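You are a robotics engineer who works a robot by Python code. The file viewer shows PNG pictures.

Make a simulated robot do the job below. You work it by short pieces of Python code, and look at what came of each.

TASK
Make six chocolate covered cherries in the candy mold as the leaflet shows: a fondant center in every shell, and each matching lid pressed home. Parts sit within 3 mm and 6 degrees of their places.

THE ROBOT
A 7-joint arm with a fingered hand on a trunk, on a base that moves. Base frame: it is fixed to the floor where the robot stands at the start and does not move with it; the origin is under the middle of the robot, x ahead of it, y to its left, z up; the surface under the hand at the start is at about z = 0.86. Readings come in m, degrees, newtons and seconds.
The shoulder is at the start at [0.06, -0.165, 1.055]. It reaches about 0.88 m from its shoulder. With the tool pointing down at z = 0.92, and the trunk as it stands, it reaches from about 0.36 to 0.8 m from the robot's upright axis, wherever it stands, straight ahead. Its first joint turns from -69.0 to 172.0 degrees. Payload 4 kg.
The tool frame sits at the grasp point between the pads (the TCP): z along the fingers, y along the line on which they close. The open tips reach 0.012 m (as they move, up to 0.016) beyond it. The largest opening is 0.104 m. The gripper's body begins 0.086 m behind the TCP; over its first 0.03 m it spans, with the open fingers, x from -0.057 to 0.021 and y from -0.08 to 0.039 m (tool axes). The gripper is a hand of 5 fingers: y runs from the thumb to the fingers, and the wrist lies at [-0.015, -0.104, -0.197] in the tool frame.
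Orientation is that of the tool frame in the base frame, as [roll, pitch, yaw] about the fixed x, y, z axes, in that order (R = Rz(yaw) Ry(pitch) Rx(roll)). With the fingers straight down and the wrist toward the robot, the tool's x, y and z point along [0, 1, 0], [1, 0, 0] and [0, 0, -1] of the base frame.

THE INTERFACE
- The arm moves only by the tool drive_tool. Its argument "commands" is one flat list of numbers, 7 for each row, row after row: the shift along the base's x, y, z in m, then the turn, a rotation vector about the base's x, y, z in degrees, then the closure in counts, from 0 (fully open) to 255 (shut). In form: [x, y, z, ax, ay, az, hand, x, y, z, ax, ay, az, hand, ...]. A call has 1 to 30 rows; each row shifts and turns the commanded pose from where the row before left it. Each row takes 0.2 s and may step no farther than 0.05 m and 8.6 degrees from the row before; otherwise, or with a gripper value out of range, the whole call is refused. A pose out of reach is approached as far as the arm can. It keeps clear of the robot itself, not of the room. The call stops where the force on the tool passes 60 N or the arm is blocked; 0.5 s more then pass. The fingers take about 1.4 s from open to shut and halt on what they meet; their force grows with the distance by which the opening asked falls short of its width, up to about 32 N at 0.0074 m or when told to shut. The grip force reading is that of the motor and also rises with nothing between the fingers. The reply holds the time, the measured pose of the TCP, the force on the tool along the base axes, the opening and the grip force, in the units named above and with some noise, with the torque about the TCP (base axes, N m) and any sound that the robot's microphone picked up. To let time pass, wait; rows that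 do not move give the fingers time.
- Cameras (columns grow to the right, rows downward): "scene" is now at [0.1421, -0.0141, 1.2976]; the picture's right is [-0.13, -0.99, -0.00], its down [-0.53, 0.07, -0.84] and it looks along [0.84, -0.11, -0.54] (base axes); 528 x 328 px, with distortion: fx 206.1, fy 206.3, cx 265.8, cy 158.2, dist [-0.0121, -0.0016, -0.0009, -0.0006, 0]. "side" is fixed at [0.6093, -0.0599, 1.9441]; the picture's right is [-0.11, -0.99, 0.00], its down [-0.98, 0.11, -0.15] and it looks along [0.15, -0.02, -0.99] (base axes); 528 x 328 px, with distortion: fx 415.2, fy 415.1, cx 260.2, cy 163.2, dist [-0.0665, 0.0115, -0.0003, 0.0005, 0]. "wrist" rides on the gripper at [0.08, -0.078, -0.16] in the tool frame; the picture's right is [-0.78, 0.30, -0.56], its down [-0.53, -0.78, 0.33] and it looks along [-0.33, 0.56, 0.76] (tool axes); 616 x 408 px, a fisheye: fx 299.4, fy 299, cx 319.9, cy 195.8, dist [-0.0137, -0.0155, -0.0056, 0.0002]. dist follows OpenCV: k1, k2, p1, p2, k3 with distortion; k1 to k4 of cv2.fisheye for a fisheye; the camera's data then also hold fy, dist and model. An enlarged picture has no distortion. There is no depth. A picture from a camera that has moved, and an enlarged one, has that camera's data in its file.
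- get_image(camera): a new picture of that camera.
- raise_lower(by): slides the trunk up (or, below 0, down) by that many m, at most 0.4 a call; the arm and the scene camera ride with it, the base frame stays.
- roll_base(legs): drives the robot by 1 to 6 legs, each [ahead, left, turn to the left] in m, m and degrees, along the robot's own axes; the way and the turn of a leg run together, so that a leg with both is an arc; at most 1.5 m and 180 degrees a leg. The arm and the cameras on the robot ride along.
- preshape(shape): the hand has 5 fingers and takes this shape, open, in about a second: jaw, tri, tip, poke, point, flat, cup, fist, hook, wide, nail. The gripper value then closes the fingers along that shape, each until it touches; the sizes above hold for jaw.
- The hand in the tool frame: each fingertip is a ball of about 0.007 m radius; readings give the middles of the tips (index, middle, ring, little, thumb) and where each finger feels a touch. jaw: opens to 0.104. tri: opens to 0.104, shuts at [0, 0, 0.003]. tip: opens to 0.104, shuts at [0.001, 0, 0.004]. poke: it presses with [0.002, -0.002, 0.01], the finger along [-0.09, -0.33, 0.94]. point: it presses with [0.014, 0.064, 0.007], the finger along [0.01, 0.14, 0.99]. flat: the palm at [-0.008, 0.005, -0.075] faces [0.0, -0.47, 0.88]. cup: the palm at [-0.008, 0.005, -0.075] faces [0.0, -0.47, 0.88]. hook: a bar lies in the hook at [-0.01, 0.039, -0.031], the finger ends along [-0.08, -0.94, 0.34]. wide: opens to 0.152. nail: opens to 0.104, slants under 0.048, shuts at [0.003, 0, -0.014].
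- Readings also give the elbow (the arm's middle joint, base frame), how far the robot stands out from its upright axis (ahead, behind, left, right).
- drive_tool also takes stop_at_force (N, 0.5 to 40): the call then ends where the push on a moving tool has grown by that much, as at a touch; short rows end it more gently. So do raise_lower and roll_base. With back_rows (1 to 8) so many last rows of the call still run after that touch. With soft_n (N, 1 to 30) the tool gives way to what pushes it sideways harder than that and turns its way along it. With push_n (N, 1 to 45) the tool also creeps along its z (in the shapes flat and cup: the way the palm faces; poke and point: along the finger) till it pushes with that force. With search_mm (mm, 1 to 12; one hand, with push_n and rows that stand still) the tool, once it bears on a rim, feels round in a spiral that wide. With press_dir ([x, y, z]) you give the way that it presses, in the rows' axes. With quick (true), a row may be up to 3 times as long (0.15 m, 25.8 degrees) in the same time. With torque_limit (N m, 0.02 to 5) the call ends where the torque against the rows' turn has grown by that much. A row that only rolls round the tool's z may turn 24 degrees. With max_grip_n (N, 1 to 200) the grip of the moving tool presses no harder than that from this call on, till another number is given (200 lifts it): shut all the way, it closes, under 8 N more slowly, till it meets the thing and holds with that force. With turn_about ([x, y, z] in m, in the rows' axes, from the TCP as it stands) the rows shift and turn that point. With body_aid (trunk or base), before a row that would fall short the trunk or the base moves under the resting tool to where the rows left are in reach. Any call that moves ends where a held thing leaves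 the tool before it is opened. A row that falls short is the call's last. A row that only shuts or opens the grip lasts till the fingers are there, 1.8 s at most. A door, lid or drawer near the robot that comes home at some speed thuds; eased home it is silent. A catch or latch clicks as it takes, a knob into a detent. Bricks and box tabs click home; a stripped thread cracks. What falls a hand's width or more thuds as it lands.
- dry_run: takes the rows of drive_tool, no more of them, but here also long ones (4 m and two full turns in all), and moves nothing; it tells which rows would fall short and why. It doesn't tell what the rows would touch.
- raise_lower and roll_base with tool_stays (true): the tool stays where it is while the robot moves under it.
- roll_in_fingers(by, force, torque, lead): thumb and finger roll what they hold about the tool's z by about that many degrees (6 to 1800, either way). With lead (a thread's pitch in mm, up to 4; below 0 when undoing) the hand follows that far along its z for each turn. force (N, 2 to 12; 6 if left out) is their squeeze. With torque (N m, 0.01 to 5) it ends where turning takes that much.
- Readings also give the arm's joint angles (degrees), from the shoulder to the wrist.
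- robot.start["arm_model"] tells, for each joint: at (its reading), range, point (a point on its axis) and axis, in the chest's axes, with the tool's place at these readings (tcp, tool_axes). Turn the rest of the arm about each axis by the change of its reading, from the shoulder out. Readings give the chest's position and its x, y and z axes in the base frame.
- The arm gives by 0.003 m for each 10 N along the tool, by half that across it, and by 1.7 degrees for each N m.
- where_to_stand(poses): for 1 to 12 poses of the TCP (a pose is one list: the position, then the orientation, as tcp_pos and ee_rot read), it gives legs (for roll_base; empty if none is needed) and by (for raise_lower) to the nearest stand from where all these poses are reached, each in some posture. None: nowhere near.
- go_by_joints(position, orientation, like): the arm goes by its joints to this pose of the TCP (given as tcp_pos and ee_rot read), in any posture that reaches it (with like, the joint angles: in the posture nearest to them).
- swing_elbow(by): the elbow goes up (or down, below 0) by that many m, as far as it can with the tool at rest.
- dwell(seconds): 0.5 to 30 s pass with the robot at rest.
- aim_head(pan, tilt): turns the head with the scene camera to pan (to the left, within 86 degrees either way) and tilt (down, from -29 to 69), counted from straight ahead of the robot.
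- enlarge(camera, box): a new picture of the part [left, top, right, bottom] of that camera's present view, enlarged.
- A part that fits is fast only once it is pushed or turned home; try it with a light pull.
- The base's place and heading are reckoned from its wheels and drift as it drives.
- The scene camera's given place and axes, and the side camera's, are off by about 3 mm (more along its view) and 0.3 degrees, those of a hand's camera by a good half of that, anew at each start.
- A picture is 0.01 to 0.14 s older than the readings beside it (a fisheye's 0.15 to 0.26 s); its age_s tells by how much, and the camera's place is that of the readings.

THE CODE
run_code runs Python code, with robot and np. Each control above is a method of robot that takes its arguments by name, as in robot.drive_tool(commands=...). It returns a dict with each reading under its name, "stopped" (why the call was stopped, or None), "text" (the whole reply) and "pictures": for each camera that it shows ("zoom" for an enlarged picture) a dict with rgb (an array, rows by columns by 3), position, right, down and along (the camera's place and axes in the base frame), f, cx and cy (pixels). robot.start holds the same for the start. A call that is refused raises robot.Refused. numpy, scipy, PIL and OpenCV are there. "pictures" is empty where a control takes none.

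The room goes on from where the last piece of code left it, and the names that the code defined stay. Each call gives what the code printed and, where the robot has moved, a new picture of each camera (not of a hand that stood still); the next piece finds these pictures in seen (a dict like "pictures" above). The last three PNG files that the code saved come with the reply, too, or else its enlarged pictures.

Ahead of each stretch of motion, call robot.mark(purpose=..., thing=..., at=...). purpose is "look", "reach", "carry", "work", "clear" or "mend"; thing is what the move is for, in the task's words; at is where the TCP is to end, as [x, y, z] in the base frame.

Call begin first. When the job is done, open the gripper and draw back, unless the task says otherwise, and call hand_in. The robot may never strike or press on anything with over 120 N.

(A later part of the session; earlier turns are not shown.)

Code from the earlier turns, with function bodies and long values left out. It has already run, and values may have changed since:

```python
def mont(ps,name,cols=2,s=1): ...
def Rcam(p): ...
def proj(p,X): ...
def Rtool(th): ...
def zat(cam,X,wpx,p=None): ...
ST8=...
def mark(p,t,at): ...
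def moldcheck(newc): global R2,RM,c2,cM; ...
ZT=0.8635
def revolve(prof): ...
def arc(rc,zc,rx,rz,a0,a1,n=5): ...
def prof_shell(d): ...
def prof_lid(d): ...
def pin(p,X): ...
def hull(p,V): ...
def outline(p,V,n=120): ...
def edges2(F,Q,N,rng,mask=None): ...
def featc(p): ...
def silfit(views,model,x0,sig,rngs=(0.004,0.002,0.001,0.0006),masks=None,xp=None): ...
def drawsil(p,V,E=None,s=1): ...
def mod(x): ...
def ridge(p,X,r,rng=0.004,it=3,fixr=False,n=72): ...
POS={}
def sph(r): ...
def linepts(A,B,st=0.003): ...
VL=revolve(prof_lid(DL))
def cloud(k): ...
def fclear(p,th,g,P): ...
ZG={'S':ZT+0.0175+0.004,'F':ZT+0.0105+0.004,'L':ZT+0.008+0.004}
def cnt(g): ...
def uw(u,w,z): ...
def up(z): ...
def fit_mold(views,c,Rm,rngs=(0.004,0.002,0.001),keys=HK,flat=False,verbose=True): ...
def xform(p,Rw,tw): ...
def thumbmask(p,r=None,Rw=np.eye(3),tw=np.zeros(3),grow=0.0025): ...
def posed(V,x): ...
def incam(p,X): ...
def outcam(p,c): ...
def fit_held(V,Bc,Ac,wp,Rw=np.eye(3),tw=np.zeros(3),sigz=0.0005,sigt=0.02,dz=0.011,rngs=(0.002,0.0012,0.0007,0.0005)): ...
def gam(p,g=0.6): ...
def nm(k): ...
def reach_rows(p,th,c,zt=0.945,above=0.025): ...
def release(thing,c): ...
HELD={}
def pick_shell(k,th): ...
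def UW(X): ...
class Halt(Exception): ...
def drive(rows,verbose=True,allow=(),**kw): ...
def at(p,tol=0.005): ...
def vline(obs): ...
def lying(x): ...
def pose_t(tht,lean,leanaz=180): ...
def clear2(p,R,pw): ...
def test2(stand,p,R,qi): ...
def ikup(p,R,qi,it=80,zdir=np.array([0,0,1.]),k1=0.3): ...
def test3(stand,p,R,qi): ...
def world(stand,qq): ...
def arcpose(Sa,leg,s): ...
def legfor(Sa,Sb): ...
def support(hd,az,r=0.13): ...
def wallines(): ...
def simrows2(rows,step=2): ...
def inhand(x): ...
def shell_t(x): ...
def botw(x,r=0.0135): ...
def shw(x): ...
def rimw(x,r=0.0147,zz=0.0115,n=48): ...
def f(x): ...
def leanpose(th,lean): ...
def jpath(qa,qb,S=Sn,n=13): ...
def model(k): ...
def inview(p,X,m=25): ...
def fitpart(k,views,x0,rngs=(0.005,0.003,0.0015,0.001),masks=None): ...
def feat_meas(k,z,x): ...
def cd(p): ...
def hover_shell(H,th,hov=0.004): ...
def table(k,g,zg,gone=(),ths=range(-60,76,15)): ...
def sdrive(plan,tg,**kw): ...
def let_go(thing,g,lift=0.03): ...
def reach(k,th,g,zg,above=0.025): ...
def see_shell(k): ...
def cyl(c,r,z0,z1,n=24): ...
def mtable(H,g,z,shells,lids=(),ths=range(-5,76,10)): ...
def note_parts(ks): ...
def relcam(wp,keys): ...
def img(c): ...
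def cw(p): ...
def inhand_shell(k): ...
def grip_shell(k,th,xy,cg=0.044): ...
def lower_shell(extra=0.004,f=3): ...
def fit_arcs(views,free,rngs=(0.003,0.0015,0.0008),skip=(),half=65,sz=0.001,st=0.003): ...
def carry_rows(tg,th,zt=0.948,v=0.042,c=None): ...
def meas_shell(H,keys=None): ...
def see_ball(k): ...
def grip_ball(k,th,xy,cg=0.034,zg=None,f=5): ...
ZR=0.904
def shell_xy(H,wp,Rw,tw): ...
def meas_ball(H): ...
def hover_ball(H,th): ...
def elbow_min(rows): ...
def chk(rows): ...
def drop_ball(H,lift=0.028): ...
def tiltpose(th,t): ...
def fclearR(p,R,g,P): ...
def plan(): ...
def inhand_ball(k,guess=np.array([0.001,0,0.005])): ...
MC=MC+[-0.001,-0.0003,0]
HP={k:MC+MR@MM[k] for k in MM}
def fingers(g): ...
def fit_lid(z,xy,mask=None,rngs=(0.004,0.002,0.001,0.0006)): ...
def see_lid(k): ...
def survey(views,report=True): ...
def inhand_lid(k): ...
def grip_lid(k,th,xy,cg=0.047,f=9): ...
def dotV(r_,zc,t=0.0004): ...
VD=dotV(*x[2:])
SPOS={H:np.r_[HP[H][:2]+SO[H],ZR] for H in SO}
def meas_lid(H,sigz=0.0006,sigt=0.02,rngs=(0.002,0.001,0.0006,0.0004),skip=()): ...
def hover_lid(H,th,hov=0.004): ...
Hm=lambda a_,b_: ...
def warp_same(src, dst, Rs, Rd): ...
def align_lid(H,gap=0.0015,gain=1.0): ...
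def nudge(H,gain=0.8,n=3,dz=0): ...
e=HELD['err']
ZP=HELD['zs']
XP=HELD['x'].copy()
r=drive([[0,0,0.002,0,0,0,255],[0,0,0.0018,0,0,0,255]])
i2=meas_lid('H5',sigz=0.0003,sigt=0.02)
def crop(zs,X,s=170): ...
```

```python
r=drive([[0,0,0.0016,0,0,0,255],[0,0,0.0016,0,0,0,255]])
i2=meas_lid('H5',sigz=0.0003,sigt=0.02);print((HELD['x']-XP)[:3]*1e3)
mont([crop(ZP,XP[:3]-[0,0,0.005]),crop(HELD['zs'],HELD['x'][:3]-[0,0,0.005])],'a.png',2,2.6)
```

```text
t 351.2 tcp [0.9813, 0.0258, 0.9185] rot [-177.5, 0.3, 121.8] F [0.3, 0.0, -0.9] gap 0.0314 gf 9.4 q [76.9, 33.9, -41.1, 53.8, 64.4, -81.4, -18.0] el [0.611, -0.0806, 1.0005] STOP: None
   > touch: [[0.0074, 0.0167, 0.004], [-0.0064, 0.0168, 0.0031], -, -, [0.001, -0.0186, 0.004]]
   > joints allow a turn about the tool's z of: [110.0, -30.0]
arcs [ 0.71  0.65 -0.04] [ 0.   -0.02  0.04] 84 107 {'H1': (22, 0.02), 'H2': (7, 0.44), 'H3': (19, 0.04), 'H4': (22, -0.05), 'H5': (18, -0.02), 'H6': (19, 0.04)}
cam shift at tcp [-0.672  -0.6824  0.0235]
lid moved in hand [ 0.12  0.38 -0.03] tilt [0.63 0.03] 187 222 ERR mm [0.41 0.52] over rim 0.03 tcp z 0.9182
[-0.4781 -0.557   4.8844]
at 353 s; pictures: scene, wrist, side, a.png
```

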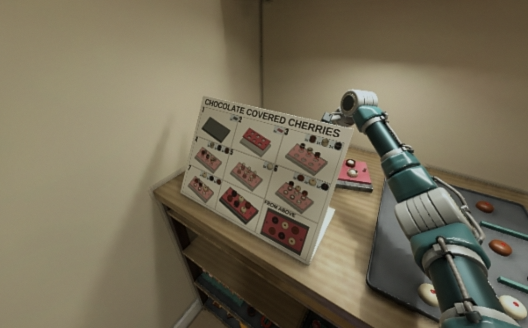

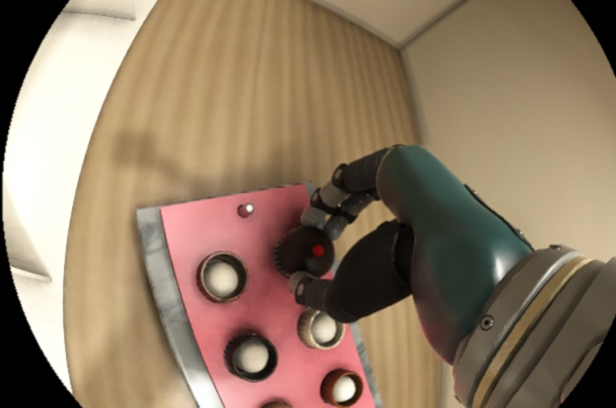

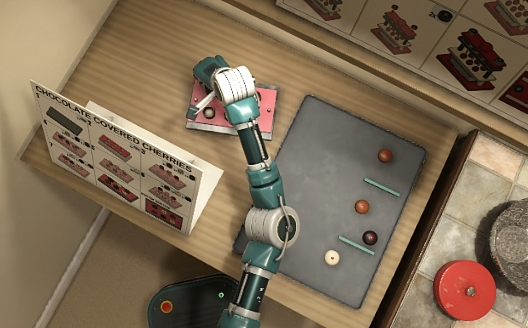

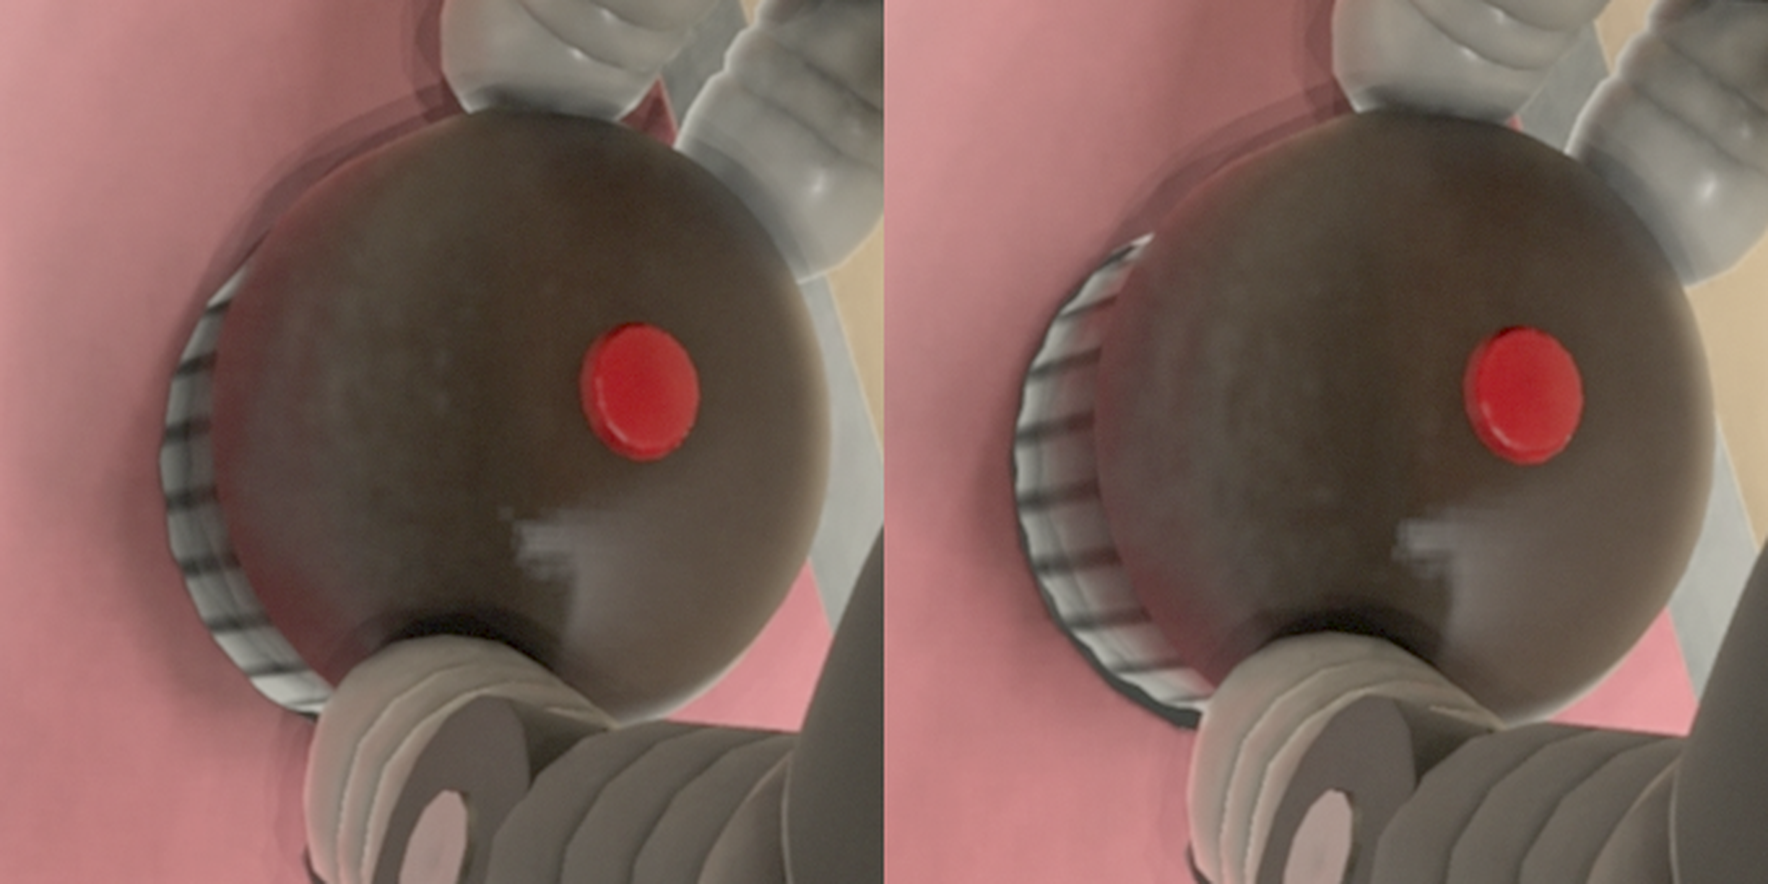

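```python
def set_back(H,depth=0.009):
    r=drive([[0,0,-depth/5,0,0,0,255]]*5,stop_at_force=3)
    return meas_lid(H,sigz=0.0003,sigt=0.02)
i2=set_back('H5')
assert abs(HELD['x'][2]-XP[2])<0.001
let_go('dark lid',0.046,0.032)
wp=img('wrist');Rw,tw=relcam(wp,[]);i0=gam(zat('wrist',HP['H5']+[0,0,0.015],130,wp),0.6)['rgb']
reach('Lw2',35,0.047,ZG['L'],above=0.024)
xy,i1=see_lid('Lw2')
mont([i0,i1,gam(zat('side',MC,100),0.9)['rgb']],'a.png',3,1)
```

```text
t 354.6 tcp [0.9811, 0.0261, 0.9133] rot [-177.5, 0.3, 121.8] F [0.2, -1.4, 1.3] gap 0.0317 gf 8.5 q [76.4, 33.9, -41.0, 53.8, 64.3, -81.0, -18.1] el [0.6104, -0.0826, 0.9963] STOP: stopped in row 5: the force on the tool changed by as much as was asked; the commanded pose now lies on the row's line, as far along as the tool got
   > touch: [[0.0071, 0.0171, 0.0041], [-0.0073, 0.0149, 0.0034], -, -, [0.0001, -0.0188, 0.0033]]
   > joints allow a turn about the tool's z of: [110.0, -30.0]
   > stopped in row 5: the force on the tool changed by as much as was asked; the commanded pose now lies on the row's line, as far along as the tool got
arcs [ 0.16  0.6  -0.29] [-0.01 -0.01  0.13] 80 101 {'H1': (20, -0.01), 'H2': (6, 0.33), 'H3': (19, 0.02), 'H4': (19, -0.07), 'H5': (18, 0.02), 'H6': (19, 0.05)}
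cam shift at tcp [-0.0499 -0.705   0.295 ]
lid moved in hand [0.18 0.18 0.01] tilt [0.41 0.36] 199 221 ERR mm [0.1  0.07] over rim -4.7 tcp z 0.9133
t 357.2 tcp [0.98, 0.0263, 0.9445] rot [-177.6, 0.3, 121.9] F [0.3, 0.2, -0.6] gap 0.0465 gf 0.1 q [79.8, 33.2, -40.7, 52.5, 64.1, -83.8, -18.1] el [0.6131, -0.0793, 1.0161] STOP: None
   > joints allow a turn about the tool's z of: [110.0, -20.0]
arcs [-0.12  0.65 -0.46] [ 0.03 -0.01  0.14] 84 118 {'H1': (25, 0.02), 'H2': (10, 0.43), 'H3': (19, 0.02), 'H4': (26, -0.38), 'H5': (19, 0.01), 'H6': (19, 0.06)}
cam shift at tcp [ 0.2434 -0.7297  0.4229]
rows 15 {'up': 0.121, 'fore': 0.067, 'wr': 0.123, 'hand': 0.133, 'cam': 0.069, '-err': -0.0} [ 55. 133. -63. 137. 128. -40. -35.] elbow min 0.991
t 361.5 tcp [0.5483, -0.0924, 0.9012] rot [-179.9, 0.0, 124.8] F [-0.2, -0.5, 0.4] gap 0.0475 gf 0.0 q [57.1, 131.2, -63.0, 136.3, 124.0, -42.3, -31.1] el [0.1633, -0.2149, 1.1725] STOP: None
   > joints allow a turn about the tool's z of: [20.0, -110.0]
dot [1.4895 0.8814] (1.0, np.float64(3.77)) sil-dot [-0.3222  0.0634] 109 114
at 361 s; pictures: scene, wrist, side, a.png
```

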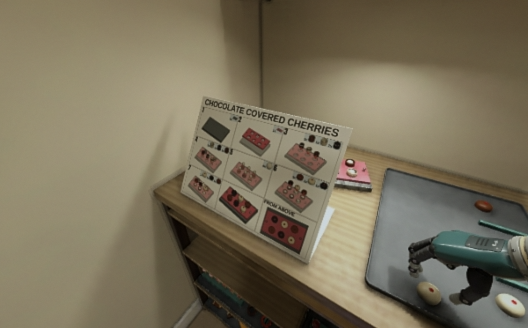

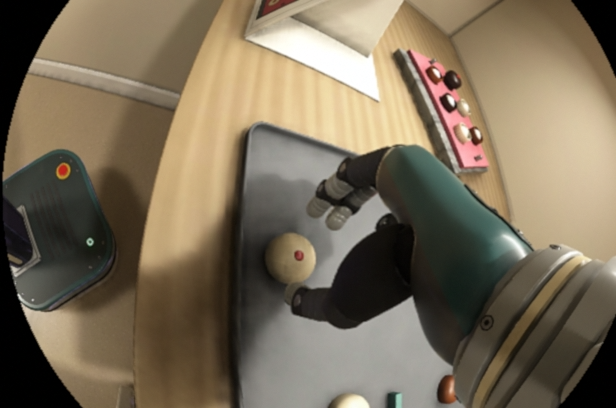

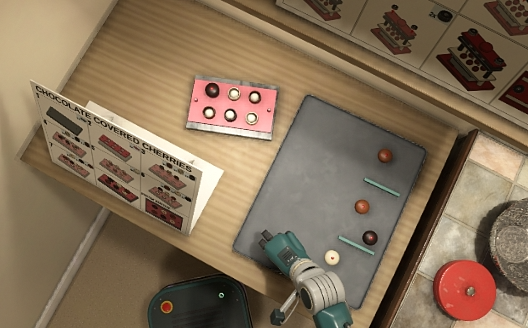

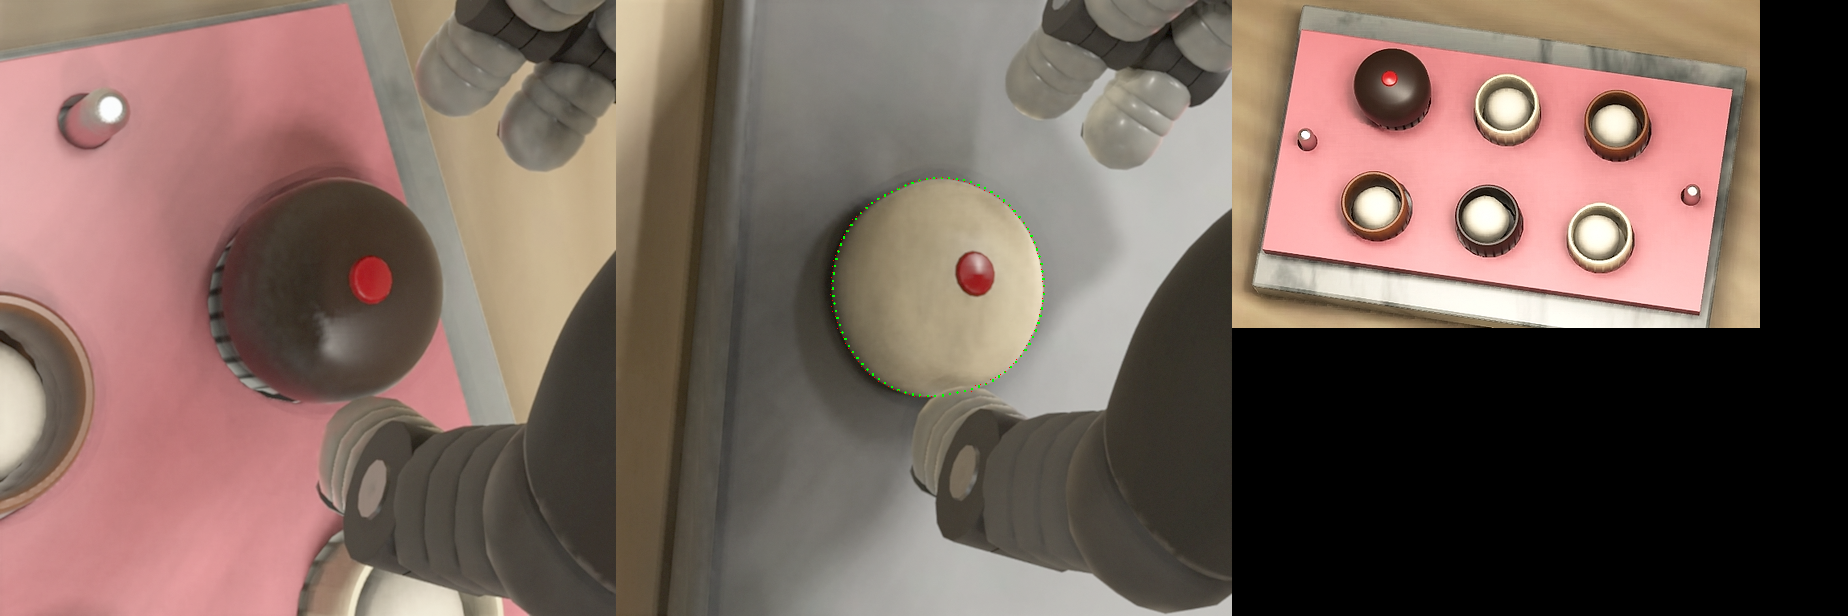

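```python
def inhand_lid(k):
    global VD
    wp=img('wrist');g=ST8['tcp'];z=cw(zat('wrist',g,140,wp));B=np.r_[(ST8['tcp']+ST8['R']@np.array([0.001,0.0,0]))[:2],ZT];mk=thumbmask(z)
    x0,x,inf=fit_lid(z,B,mk)
    x,inf=silfit([z,z],lambda x:[VL+[x[0],x[1],ZT],dotV(x[2],x[3],x[4])+[x[0],x[1],ZT]],[*x0,0.0038,0.0175,0.0004],[.002,.002,.001,.001,.0005],rngs=(0.001,0.0006,0.0004),masks=[mk,None])
    print('joint-dot',((x[:2]-x0)*1e3).round(2),(x[2:]*1e3).round(2),inf['inl'],inf['n']);VD=dotV(*x[2:]);B[:2]=x[:2]
    HELD.update(k=k,Bc=incam(z,B),Ac=Rcam(z).T@np.array([0,0,1.]),inh=(B-ST8['tcp'])@ST8['R'],zpick=z,Bpick=B.copy());print('in hand',HELD['inh']*1e3)
    return drawsil(gam(z,0.6),[VL+B,VD+B],inf['E'][0],1)
def hover_lid(H,th,hov=0.0035):
    tg=SPOS[H]+[-0.0003,0,hov]-Rtool(th)@HELD['inh'];rows=carry_rows(tg,th,zt=0.955);chk(rows)
    mark('carry',nm(HELD['k']),tg-[0,0,hov]);drive(rows);at(tg)
    return meas_lid(H,sigt=0.04)
ZG['L']=0.8759
i1=grip_lid('Lw2',35,xy);POS.pop('Lw2')
i2=hover_lid('H3',20);mont([i1,i2],'a.png',2,1.4)
```

```text
t 362.5 tcp [0.5471, -0.0922, 0.8759] rot [-179.9, 0.0, 124.8] F [0.3, 0.2, 2.4] gap 0.0475 gf 0.1 q [56.1, 130.2, -67.5, 137.1, 120.7, -38.0, -31.7] el [0.172, -0.2189, 1.1726] STOP: None
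   > touch: [[0.0134, 0.0312, 0.012], -, -, -, -]
   > joints allow a turn about the tool's z of: [20.0, -120.0]
t 364.2 tcp [0.5469, -0.0921, 0.8763] rot [-180.0, 0.1, 124.7] F [-0.2, 0.1, 0.9] gap 0.0302 gf 7.1 q [56.1, 130.3, -67.5, 137.1, 120.8, -38.1, -31.7] el [0.172, -0.2189, 1.1726] STOP: None
   > mean force: [0.16, 0.35, 1.14]
   > touch: [[0.0074, 0.0177, 0.0063], [-0.0068, 0.0154, 0.0037], -, -, [-0.0002, -0.0194, 0.0033]]
   > joints allow a turn about the tool's z of: [20.0, -120.0]
dot [-0.6145  0.271 ] (1.0, np.float64(3.8)) sil-dot [-0.3075  0.0084] 95 102
joint-dot [-0.29  0.05] [ 3.64 17.74  0.19] 218 223
in hand [ 1.8019 -0.5558 12.8668]
rows 19 {'up': 0.154, 'fore': 0.094, 'wr': 0.12, 'hand': 0.13, 'cam': 0.075, '-err': -0.0} [ 70.  39. -33.  62.  58. -82.  -8.] elbow min 0.976
t 369.4 tcp [0.9658, -0.0297, 0.9196] rot [-180.0, -0.2, 110.4] F [0.0, 0.2, 0.0] gap 0.0299 gf 8.9 q [69.8, 39.7, -32.0, 63.2, 57.6, -82.4, -8.9] el [0.5864, -0.1176, 0.9728] STOP: None
   > touch: [[0.007, 0.0172, 0.0039], [-0.0067, 0.0164, 0.0034], -, -, [0.0001, -0.0187, 0.0044]]
   > joints allow a turn about the tool's z of: [110.0, -40.0]
arcs [ 0.52  1.41 -0.53] [-0.04 -0.02  0.01] 102 123 {'H1': (20, -0.03), 'H2': (26, 0.08), 'H3': (18, 0.02), 'H4': (22, -0.01), 'H5': (19, 0.05), 'H6': (18, 0.13)}
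cam shift at tcp [-0.5081 -1.4307  0.509 ]
lid moved in hand [ 0.07 -0.28 -0.31] tilt [-0.32 -0.98] 206 219 ERR mm [0.81 0.82] over rim 3.25 tcp z 0.9201
at 369 s; pictures: scene, wrist, side, a.png
```

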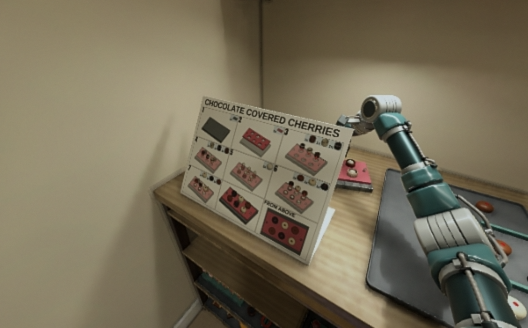

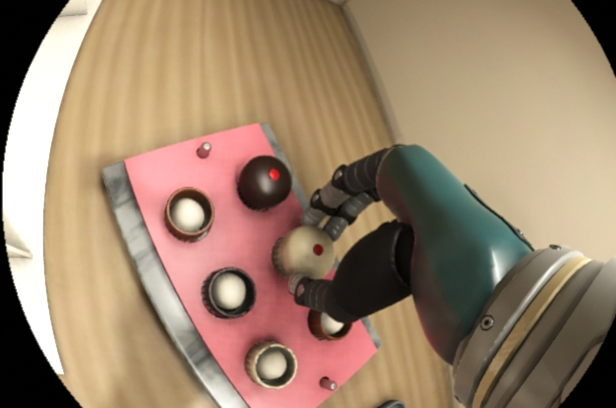

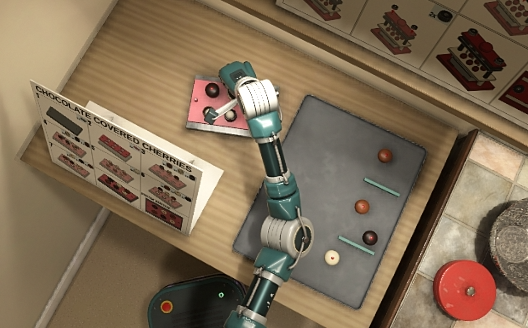

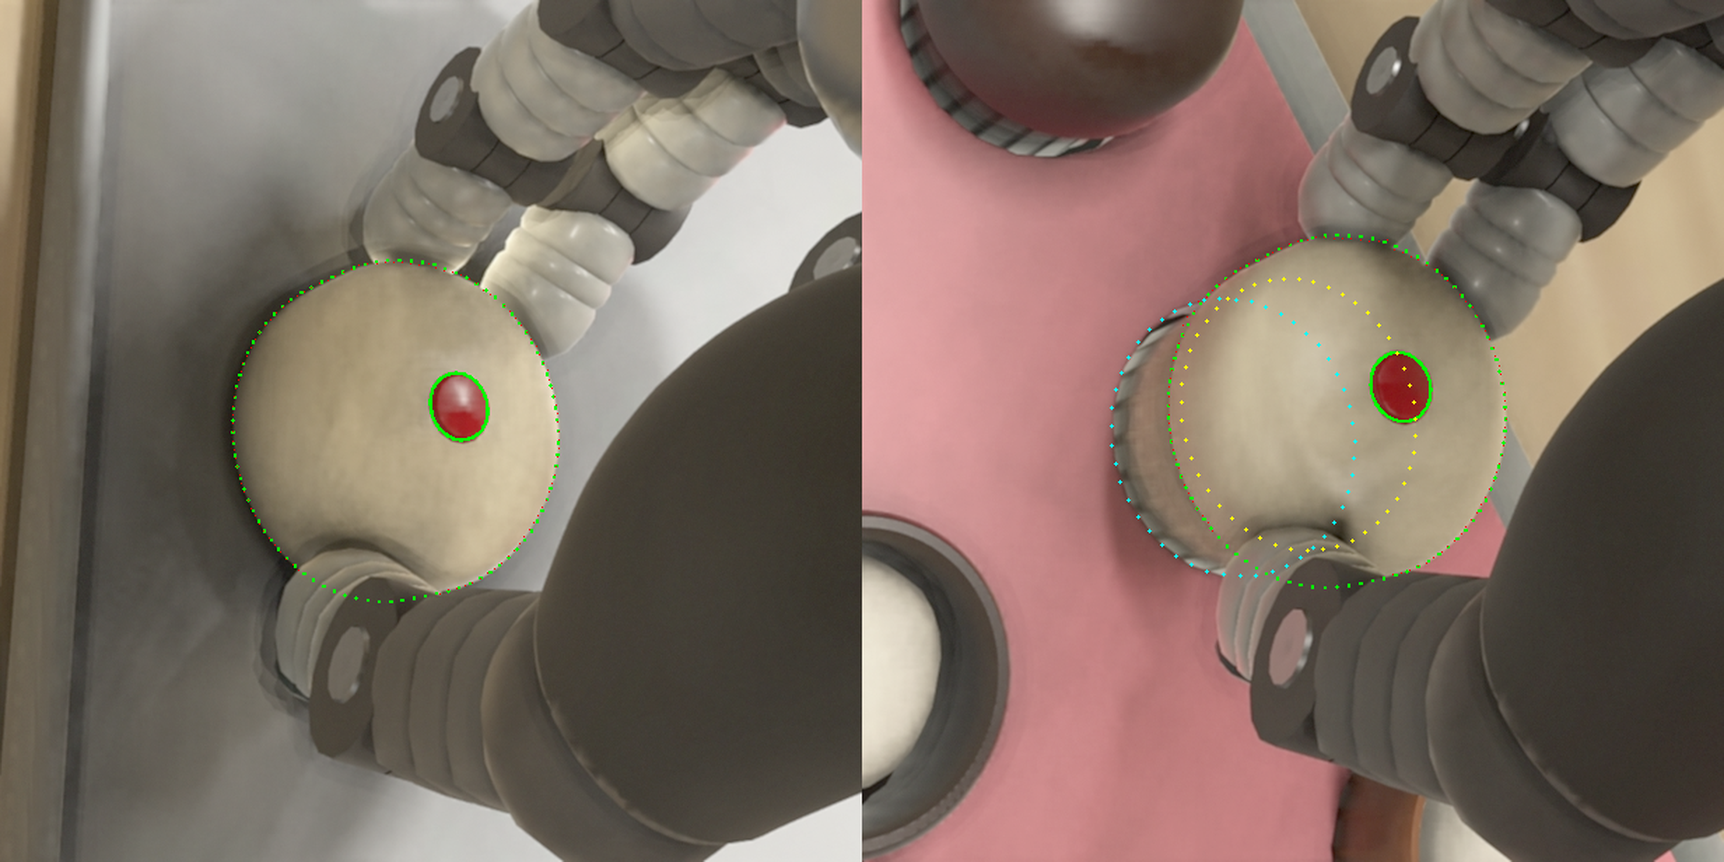

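```python
i2=align_lid('H3',gap=0.0012);mont([i2],'a.png',1,1.2)
```

```text
t 370.3 tcp [0.9666, -0.0287, 0.9181] rot [-179.2, -0.4, 110.5] F [-0.6, -0.2, -0.3] gap 0.0299 gf 9.0 q [70.3, 39.2, -32.3, 62.0, 57.6, -82.9, -9.1] el [0.5859, -0.1141, 0.9772] STOP: None
   > touch: [[0.0068, 0.0167, 0.0035], [-0.0073, 0.0163, 0.0039], -, -, [-0.0003, -0.0197, 0.0039]]
   > joints allow a turn about the tool's z of: [110.0, -40.0]
arcs [ 0.12  0.48 -1.29] [-0.03  0.    0.12] 99 123 {'H1': (17, -0.01), 'H2': (25, -0.0), 'H3': (17, 0.03), 'H4': (21, -0.03), 'H5': (24, 0.03), 'H6': (19, 0.09)}
cam shift at tcp [-0.1371 -0.5554  1.2843]
lid moved in hand [ 0.03 -0.02 -0.02] tilt [-0.23 -0.05] 207 219 ERR mm [ 0.32 -0.9 ] over rim 1.74 tcp z 0.9191
at 370 s; pictures: scene, wrist, side, a.png
```

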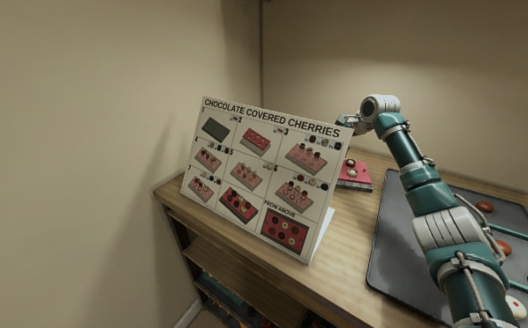

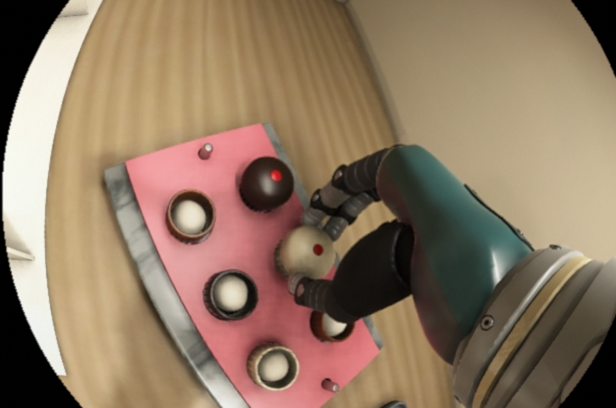

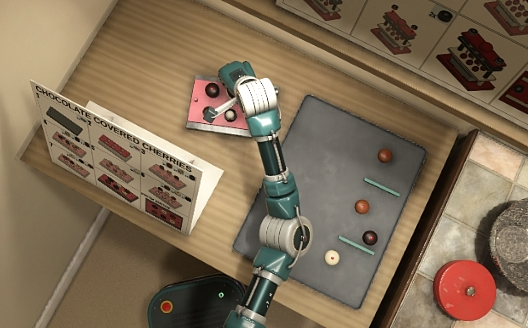

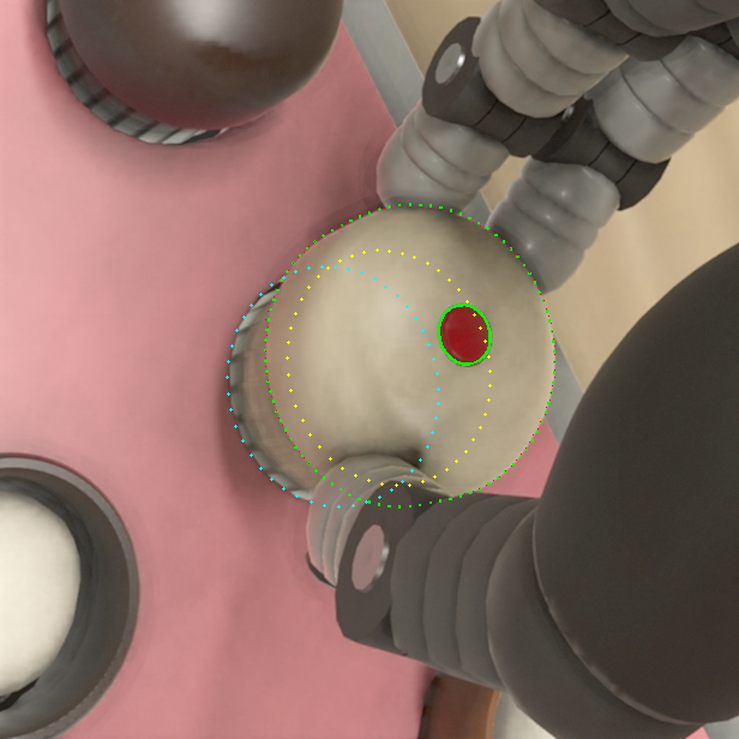

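```python
def press_lid(H,e=None,f=7):
    global XP,ZP
    e=HELD['err']*0.6 if e is None else np.array(e);hgt=HELD['x'][2]-ZR;n=int(np.ceil((hgt+0.0047+0.005)/0.0015))
    mark('work',nm(HELD['k']),ST8['tcp']+[e[0],e[1],-hgt-0.0047])
    r=drive([[e[0],e[1],-0.0004,0,0,0,255]]+[[0,0,-0.0015,0,0,0,255]]*n,stop_at_force=f)
    HELD['snap']='snap' in r['text']
    im=meas_lid(H,sigz=0.0003,sigt=0.02);ZP=HELD['zs'];XP=HELD['x'].copy();return im
i2=press_lid('H3',[0.0005,-0.0005]);mont([i2],'a.png',1,1.3)
```

```text
t 372.8 tcp [0.9677, -0.0284, 0.9115] rot [-179.5, -0.5, 110.5] F [0.0, -0.6, 2.6] gap 0.0311 gf 8.5 q [69.4, 39.2, -32.1, 62.1, 57.5, -82.0, -9.2] el [0.5844, -0.1088, 0.9694] STOP: stopped in row 9: the force on the tool changed by as much as was asked; the commanded pose now lies on the row's line, as far along as the tool got
   > touch: [[0.0063, 0.0172, 0.0047], [-0.0065, 0.0159, 0.0031], -, -, [0.0001, -0.0191, 0.0033]]
   > joints allow a turn about the tool's z of: [110.0, -40.0]
   > heard: snap
   > stopped in row 9: the force on the tool changed by as much as was asked; the commanded pose now lies on the row's line, as far along as the tool got
arcs [ 0.74  0.55 -0.45] [-0.02 -0.02  0.1 ] 92 116 {'H1': (15, -0.02), 'H2': (25, 0.03), 'H3': (18, 0.02), 'H4': (20, -0.01), 'H5': (19, 0.03), 'H6': (19, 0.14)}
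cam shift at tcp [-0.7499 -0.6088  0.4394]
lid moved in hand [ 0.39 -0.73  0.16] tilt [-0.3  -0.02] 206 221 ERR mm [-0.52 -0.12] over rim -4.94 tcp z 0.9121
at 374 s; pictures: scene, wrist, side, a.png
```

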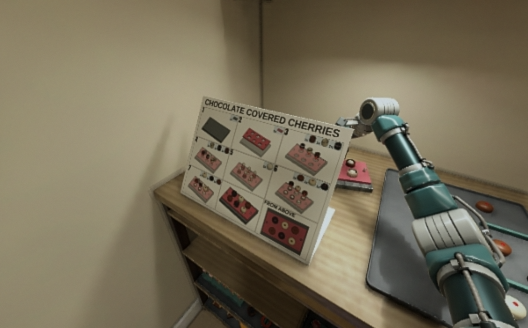

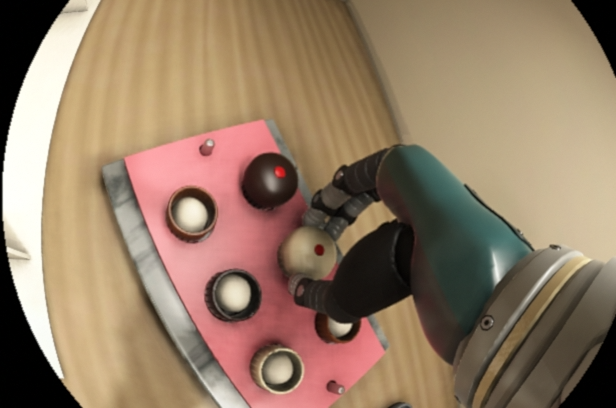

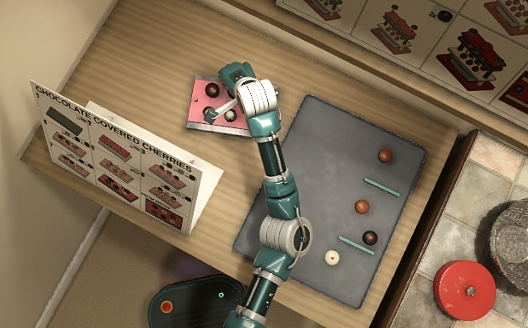

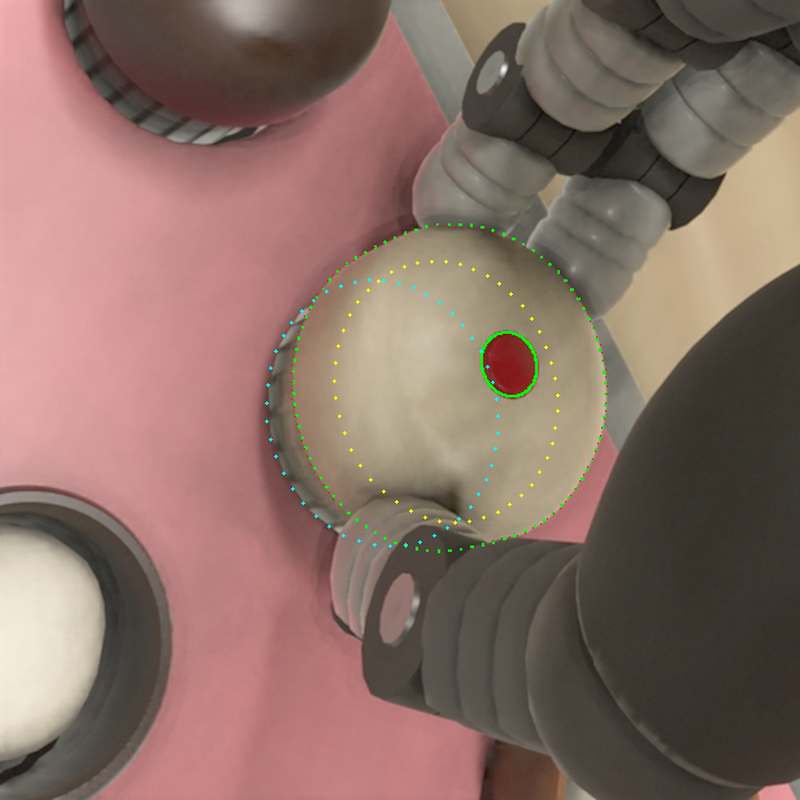

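```python
def pull_lid(H,d=0.0066):
    r=drive([[0,0,d/3,0,0,0,255]]*3)
    meas_lid(H,sigz=0.0003,sigt=0.02);print('rise',(HELD['x']-XP)[:3]*1e3)
    mont([crop(ZP,XP[:3]-[0,0,0.005]),crop(HELD['zs'],HELD['x'][:3]-[0,0,0.005])],'a.png',2,2.4)
pull_lid('H3')
```

```text
t 375.3 tcp [0.9672, -0.0303, 0.9164] rot [-179.5, -0.6, 110.5] F [0.5, 0.3, 0.8] gap 0.0279 gf 8.7 q [70.0, 39.2, -32.0, 62.0, 57.5, -82.5, -9.3] el [0.5896, -0.1128, 0.9746] STOP: None
   > touch: [[0.0076, 0.0168, 0.0044], [-0.0067, 0.0163, 0.0042], -, -, [-0.0004, -0.0185, 0.0042]]
   > joints allow a turn about the tool's z of: [110.0, -40.0]
arcs [0.7  0.3  0.28] [-0.03 -0.02  0.06] 92 115 {'H1': (18, -0.05), 'H2': (26, 0.04), 'H3': (12, -0.02), 'H4': (21, 0.04), 'H5': (19, 0.02), 'H6': (19, 0.09)}
cam shift at tcp [-0.7001 -0.343  -0.3001]
lid moved in hand [-0.05 -0.49 -0.03] tilt [-0.72 -0.5 ] 204 222 ERR mm [0.15 0.53] over rim -1.22 tcp z 0.9158
rise [-0.6645 -0.6562  3.7203]
at 375 s; pictures: scene, wrist, side, a.png
```

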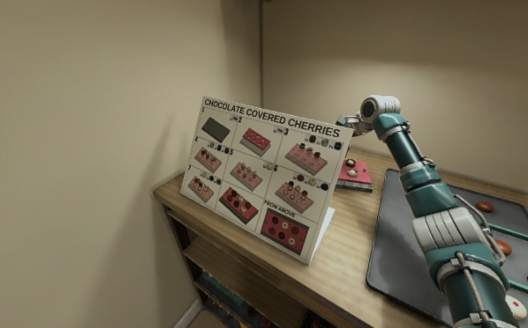

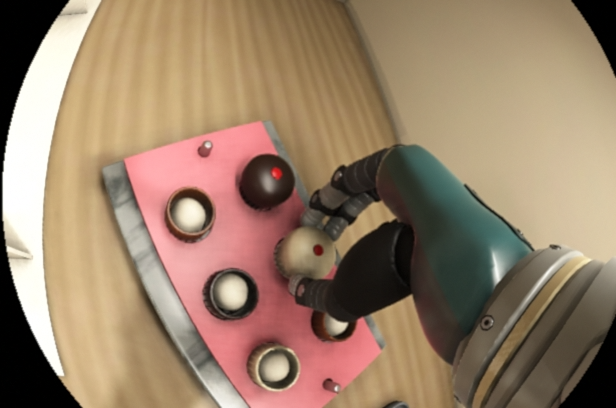

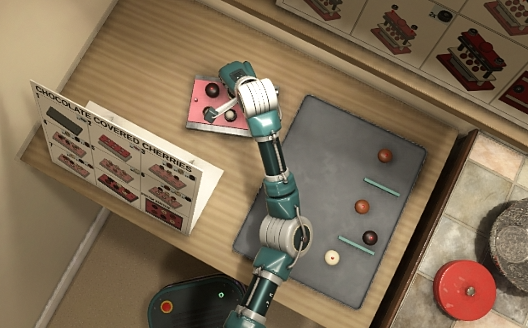

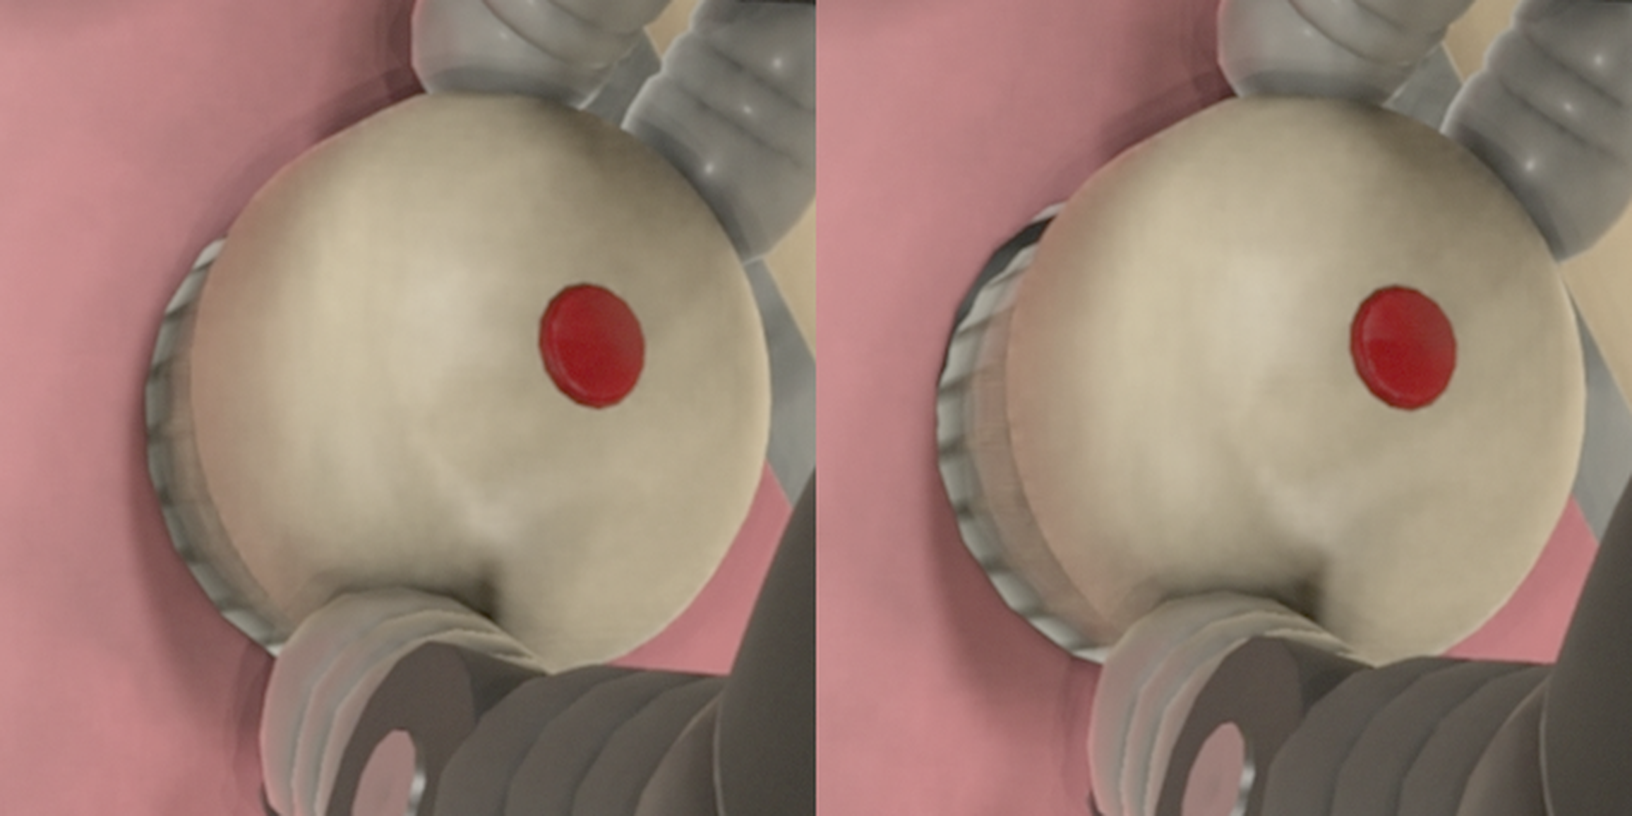

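```python
i2=set_back('H3',0.008)
assert abs(HELD['x'][2]-XP[2])<0.001
let_go('white lid',0.046,0.032)
wp=img('wrist');i0=gam(zat('wrist',HP['H3']+[0,0,0.015],130,wp),0.6)['rgb']
ZG['L']=0.8764
reach('Lm1',18,0.047,ZG['L'],above=0.024)
xy,i1=see_lid('Lm1')
mont([i0,i1,gam(zat('side',MC,100),0.9)['rgb']],'a.png',3,1)
```

```text
t 377.0 tcp [0.9673, -0.0289, 0.9126] rot [-179.5, -0.6, 110.5] F [0.5, 0.1, 1.2] gap 0.0283 gf 9.1 q [69.5, 39.2, -31.9, 62.1, 57.5, -82.1, -9.3] el [0.5868, -0.1112, 0.9727] STOP: stopped in row 5: the force on the tool changed by as much as was asked; the commanded pose now lies on the row's line, as far along as the tool got
   > touch: [[0.0067, 0.0169, 0.0045], [-0.0078, 0.0161, 0.0039], -, -, [-0.0005, -0.019, 0.003]]
   > joints allow a turn about the tool's z of: [110.0, -40.0]
   > stopped in row 5: the force on the tool changed by as much as was asked; the commanded pose now lies on the row's line, as far along as the tool got
arcs [ 0.47  0.77 -0.56] [-0.02 -0.01  0.04] 90 114 {'H1': (15, -0.06), 'H2': (25, 0.04), 'H3': (16, 0.08), 'H4': (20, 0.0), 'H5': (19, 0.02), 'H6': (19, 0.1)}
cam shift at tcp [-0.4706 -0.7989  0.5548]
lid moved in hand [ 0.14 -0.1   0.12] tilt [-0.26  0.57] 203 221 ERR mm [-0.27 -0.25] over rim -4.29 tcp z 0.9127
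t 379.1 tcp [0.9665, -0.0303, 0.9439] rot [-179.5, -0.6, 110.5] F [-0.4, -0.3, -0.2] gap 0.0458 gf 0.1 q [73.3, 38.6, -32.0, 60.9, 57.3, -85.2, -9.3] el [0.5939, -0.1101, 0.9895] STOP: None
   > joints allow a turn about the tool's z of: [110.0, -40.0]
rows 13 {'up': 0.157, 'fore': 0.1, 'wr': 0.127, 'hand': 0.137, 'cam': 0.087, '-err': -0.0} [ 54.  73. -13.  43.  81. -87. -52.] elbow min 0.981
t 382.7 tcp [0.7643, -0.4047, 0.8987] rot [-179.8, -0.2, 107.9] F [-0.3, 0.0, -0.5] gap 0.0463 gf 0.1 q [54.1, 73.2, -13.4, 43.1, 80.6, -86.7, -51.8] el [0.435, -0.2453, 1.0102] STOP: None
   > joints allow a turn about the tool's z of: [150.0, -10.0]
dot [-0.6679  1.3166] (1.0, np.float64(3.88)) sil-dot [-0.2567 -0.1536] 95 100
at 383 s; pictures: scene, wrist, side, a.png
```

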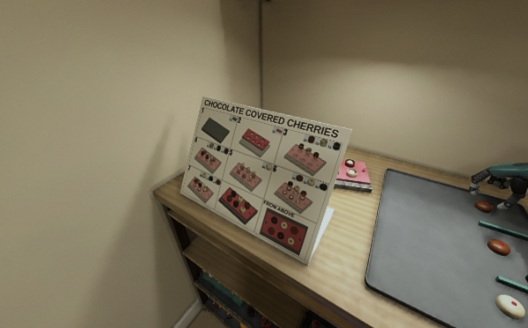

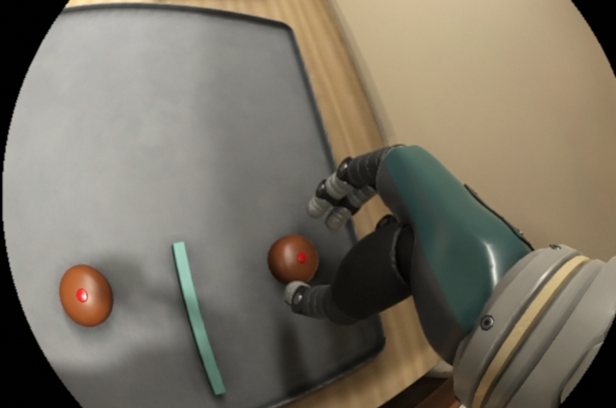

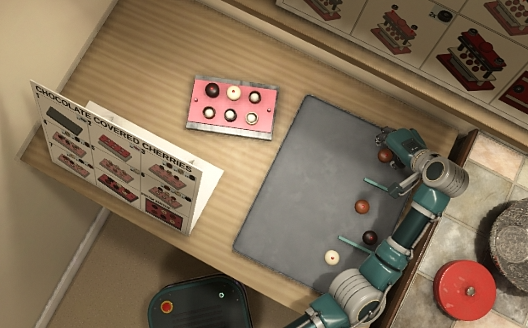

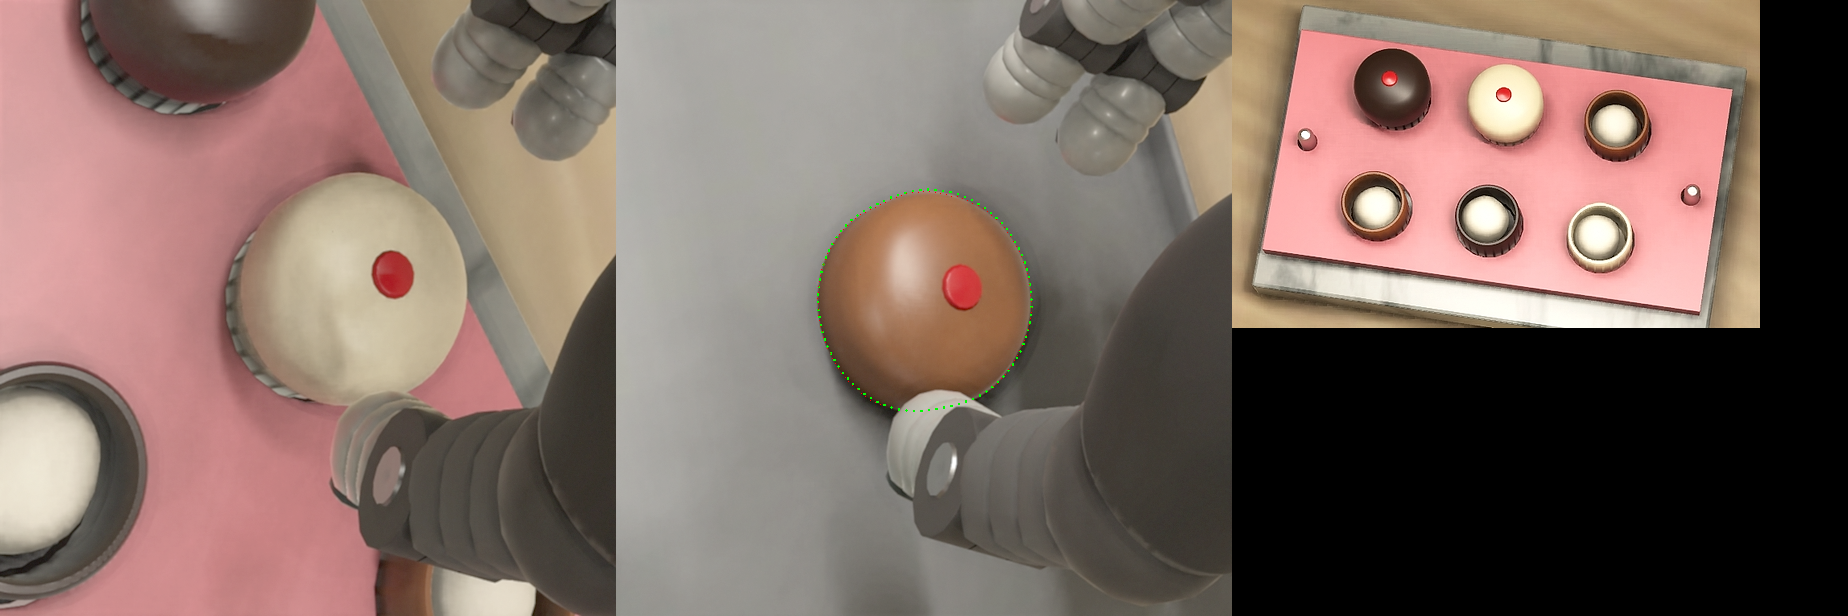

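```python
i1=grip_lid('Lm1',18,xy);POS.pop('Lm1')
i2=hover_lid('H1',17)
assert np.linalg.norm(HELD['err'])<0.005 and np.abs(HELD['x'][3:]).max()<0.08
HELD['err']=HELD['err']*[0.9,0.65]
i3=align_lid('H1',gap=0.0012);mont([i1,i2,i3],'a.png',3,1)
```

```text
t 383.8 tcp [0.7607, -0.4072, 0.8771] rot [-179.8, -0.2, 107.9] F [-0.6, -0.1, 0.4] gap 0.0463 gf 0.1 q [47.8, 73.6, -11.2, 43.9, 83.5, -83.9, -52.6] el [0.427, -0.2484, 0.9993] STOP: None
   > joints allow a turn about the tool's z of: [150.0, -10.0]
t 385.3 tcp [0.7607, -0.4071, 0.8768] rot [-179.8, -0.2, 107.9] F [-0.1, -0.4, 0.7] gap 0.0303 gf 9.2 q [47.8, 73.5, -11.2, 43.8, 83.4, -83.9, -52.6] el [0.427, -0.2484, 0.9993] STOP: None
   > mean force: [-0.08, -0.06, 0.13]
   > touch: [[0.0078, 0.0172, 0.0042], [-0.0079, 0.0178, 0.0042], -, -, [0.001, -0.0189, 0.0028]]
   > joints allow a turn about the tool's z of: [150.0, -10.0]
dot [1.4195 0.1602] (1.0, np.float64(3.9)) sil-dot [-0.4067 -0.2432] 91 102
joint-dot [-0.13  0.03] [ 3.74 17.5   0.17] 185 223
in hand [ 0.7357  1.3267 13.2733]
rows 16 {'up': 0.183, 'fore': 0.131, 'wr': 0.147, 'hand': 0.157, 'cam': 0.098, '-err': -0.0} [ 68.  45. -29.  64.  58. -83.  -9.] elbow min 0.973
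t 389.5 tcp [0.9497, -0.0836, 0.9211] rot [179.5, 0.2, 107.1] F [-0.7, -0.4, -0.8] gap 0.0292 gf 9.1 q [66.8, 45.0, -28.7, 65.7, 58.2, -82.7, -9.1] el [0.5657, -0.1415, 0.974] STOP: None
   > touch: [[0.0082, 0.0173, 0.0042], [-0.0084, 0.0171, 0.004], -, -, [0.0007, -0.0178, 0.0041]]
   > joints allow a turn about the tool's z of: [120.0, -40.0]
arcs [ 0.47 -0.75 -0.51] [-0.02 -0.06 -0.12] 139 151 {'H1': (21, -0.05), 'H2': (22, 0.17), 'H3': (26, -0.03), 'H4': (19, 0.09), 'H5': (30, -0.03), 'H6': (33, 0.08)}
cam shift at tcp [-0.3072  0.7704  0.4854]
lid moved in hand [-1.09 -0.25  0.12] tilt [-1.17  0.3 ] 193 220 ERR mm [ 1.72 -0.94] over rim 3.53 tcp z 0.9209
t 390.4 tcp [0.9507, -0.0852, 0.9185] rot [179.3, -0.6, 107.0] F [-0.1, 1.2, -0.4] gap 0.0275 gf 8.7 q [66.8, 44.9, -28.3, 64.7, 58.8, -82.4, -9.7] el [0.5657, -0.1415, 0.974] STOP: None
   > touch: [[0.0083, 0.017, 0.0038], [-0.0079, 0.0171, 0.0046], -, -, [0.0012, -0.019, 0.005]]
   > joints allow a turn about the tool's z of: [120.0, -40.0]
arcs [ 1.24  0.03 -0.36] [-0.01 -0.07 -0.04] 128 145 {'H1': (19, -0.05), 'H2': (23, 0.14), 'H3': (24, 0.01), 'H4': (19, 0.09), 'H5': (29, -0.02), 'H6': (31, 0.09)}
cam shift at tcp [-1.1635 -0.0295  0.335 ]
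lid moved in hand [-0.86 -0.37  0.06] tilt [ 0.4  -0.11] 185 223 ERR mm [1.7 1. ] over rim 1.91 tcp z 0.9193
at 390 s; pictures: scene, wrist, side, a.png
```

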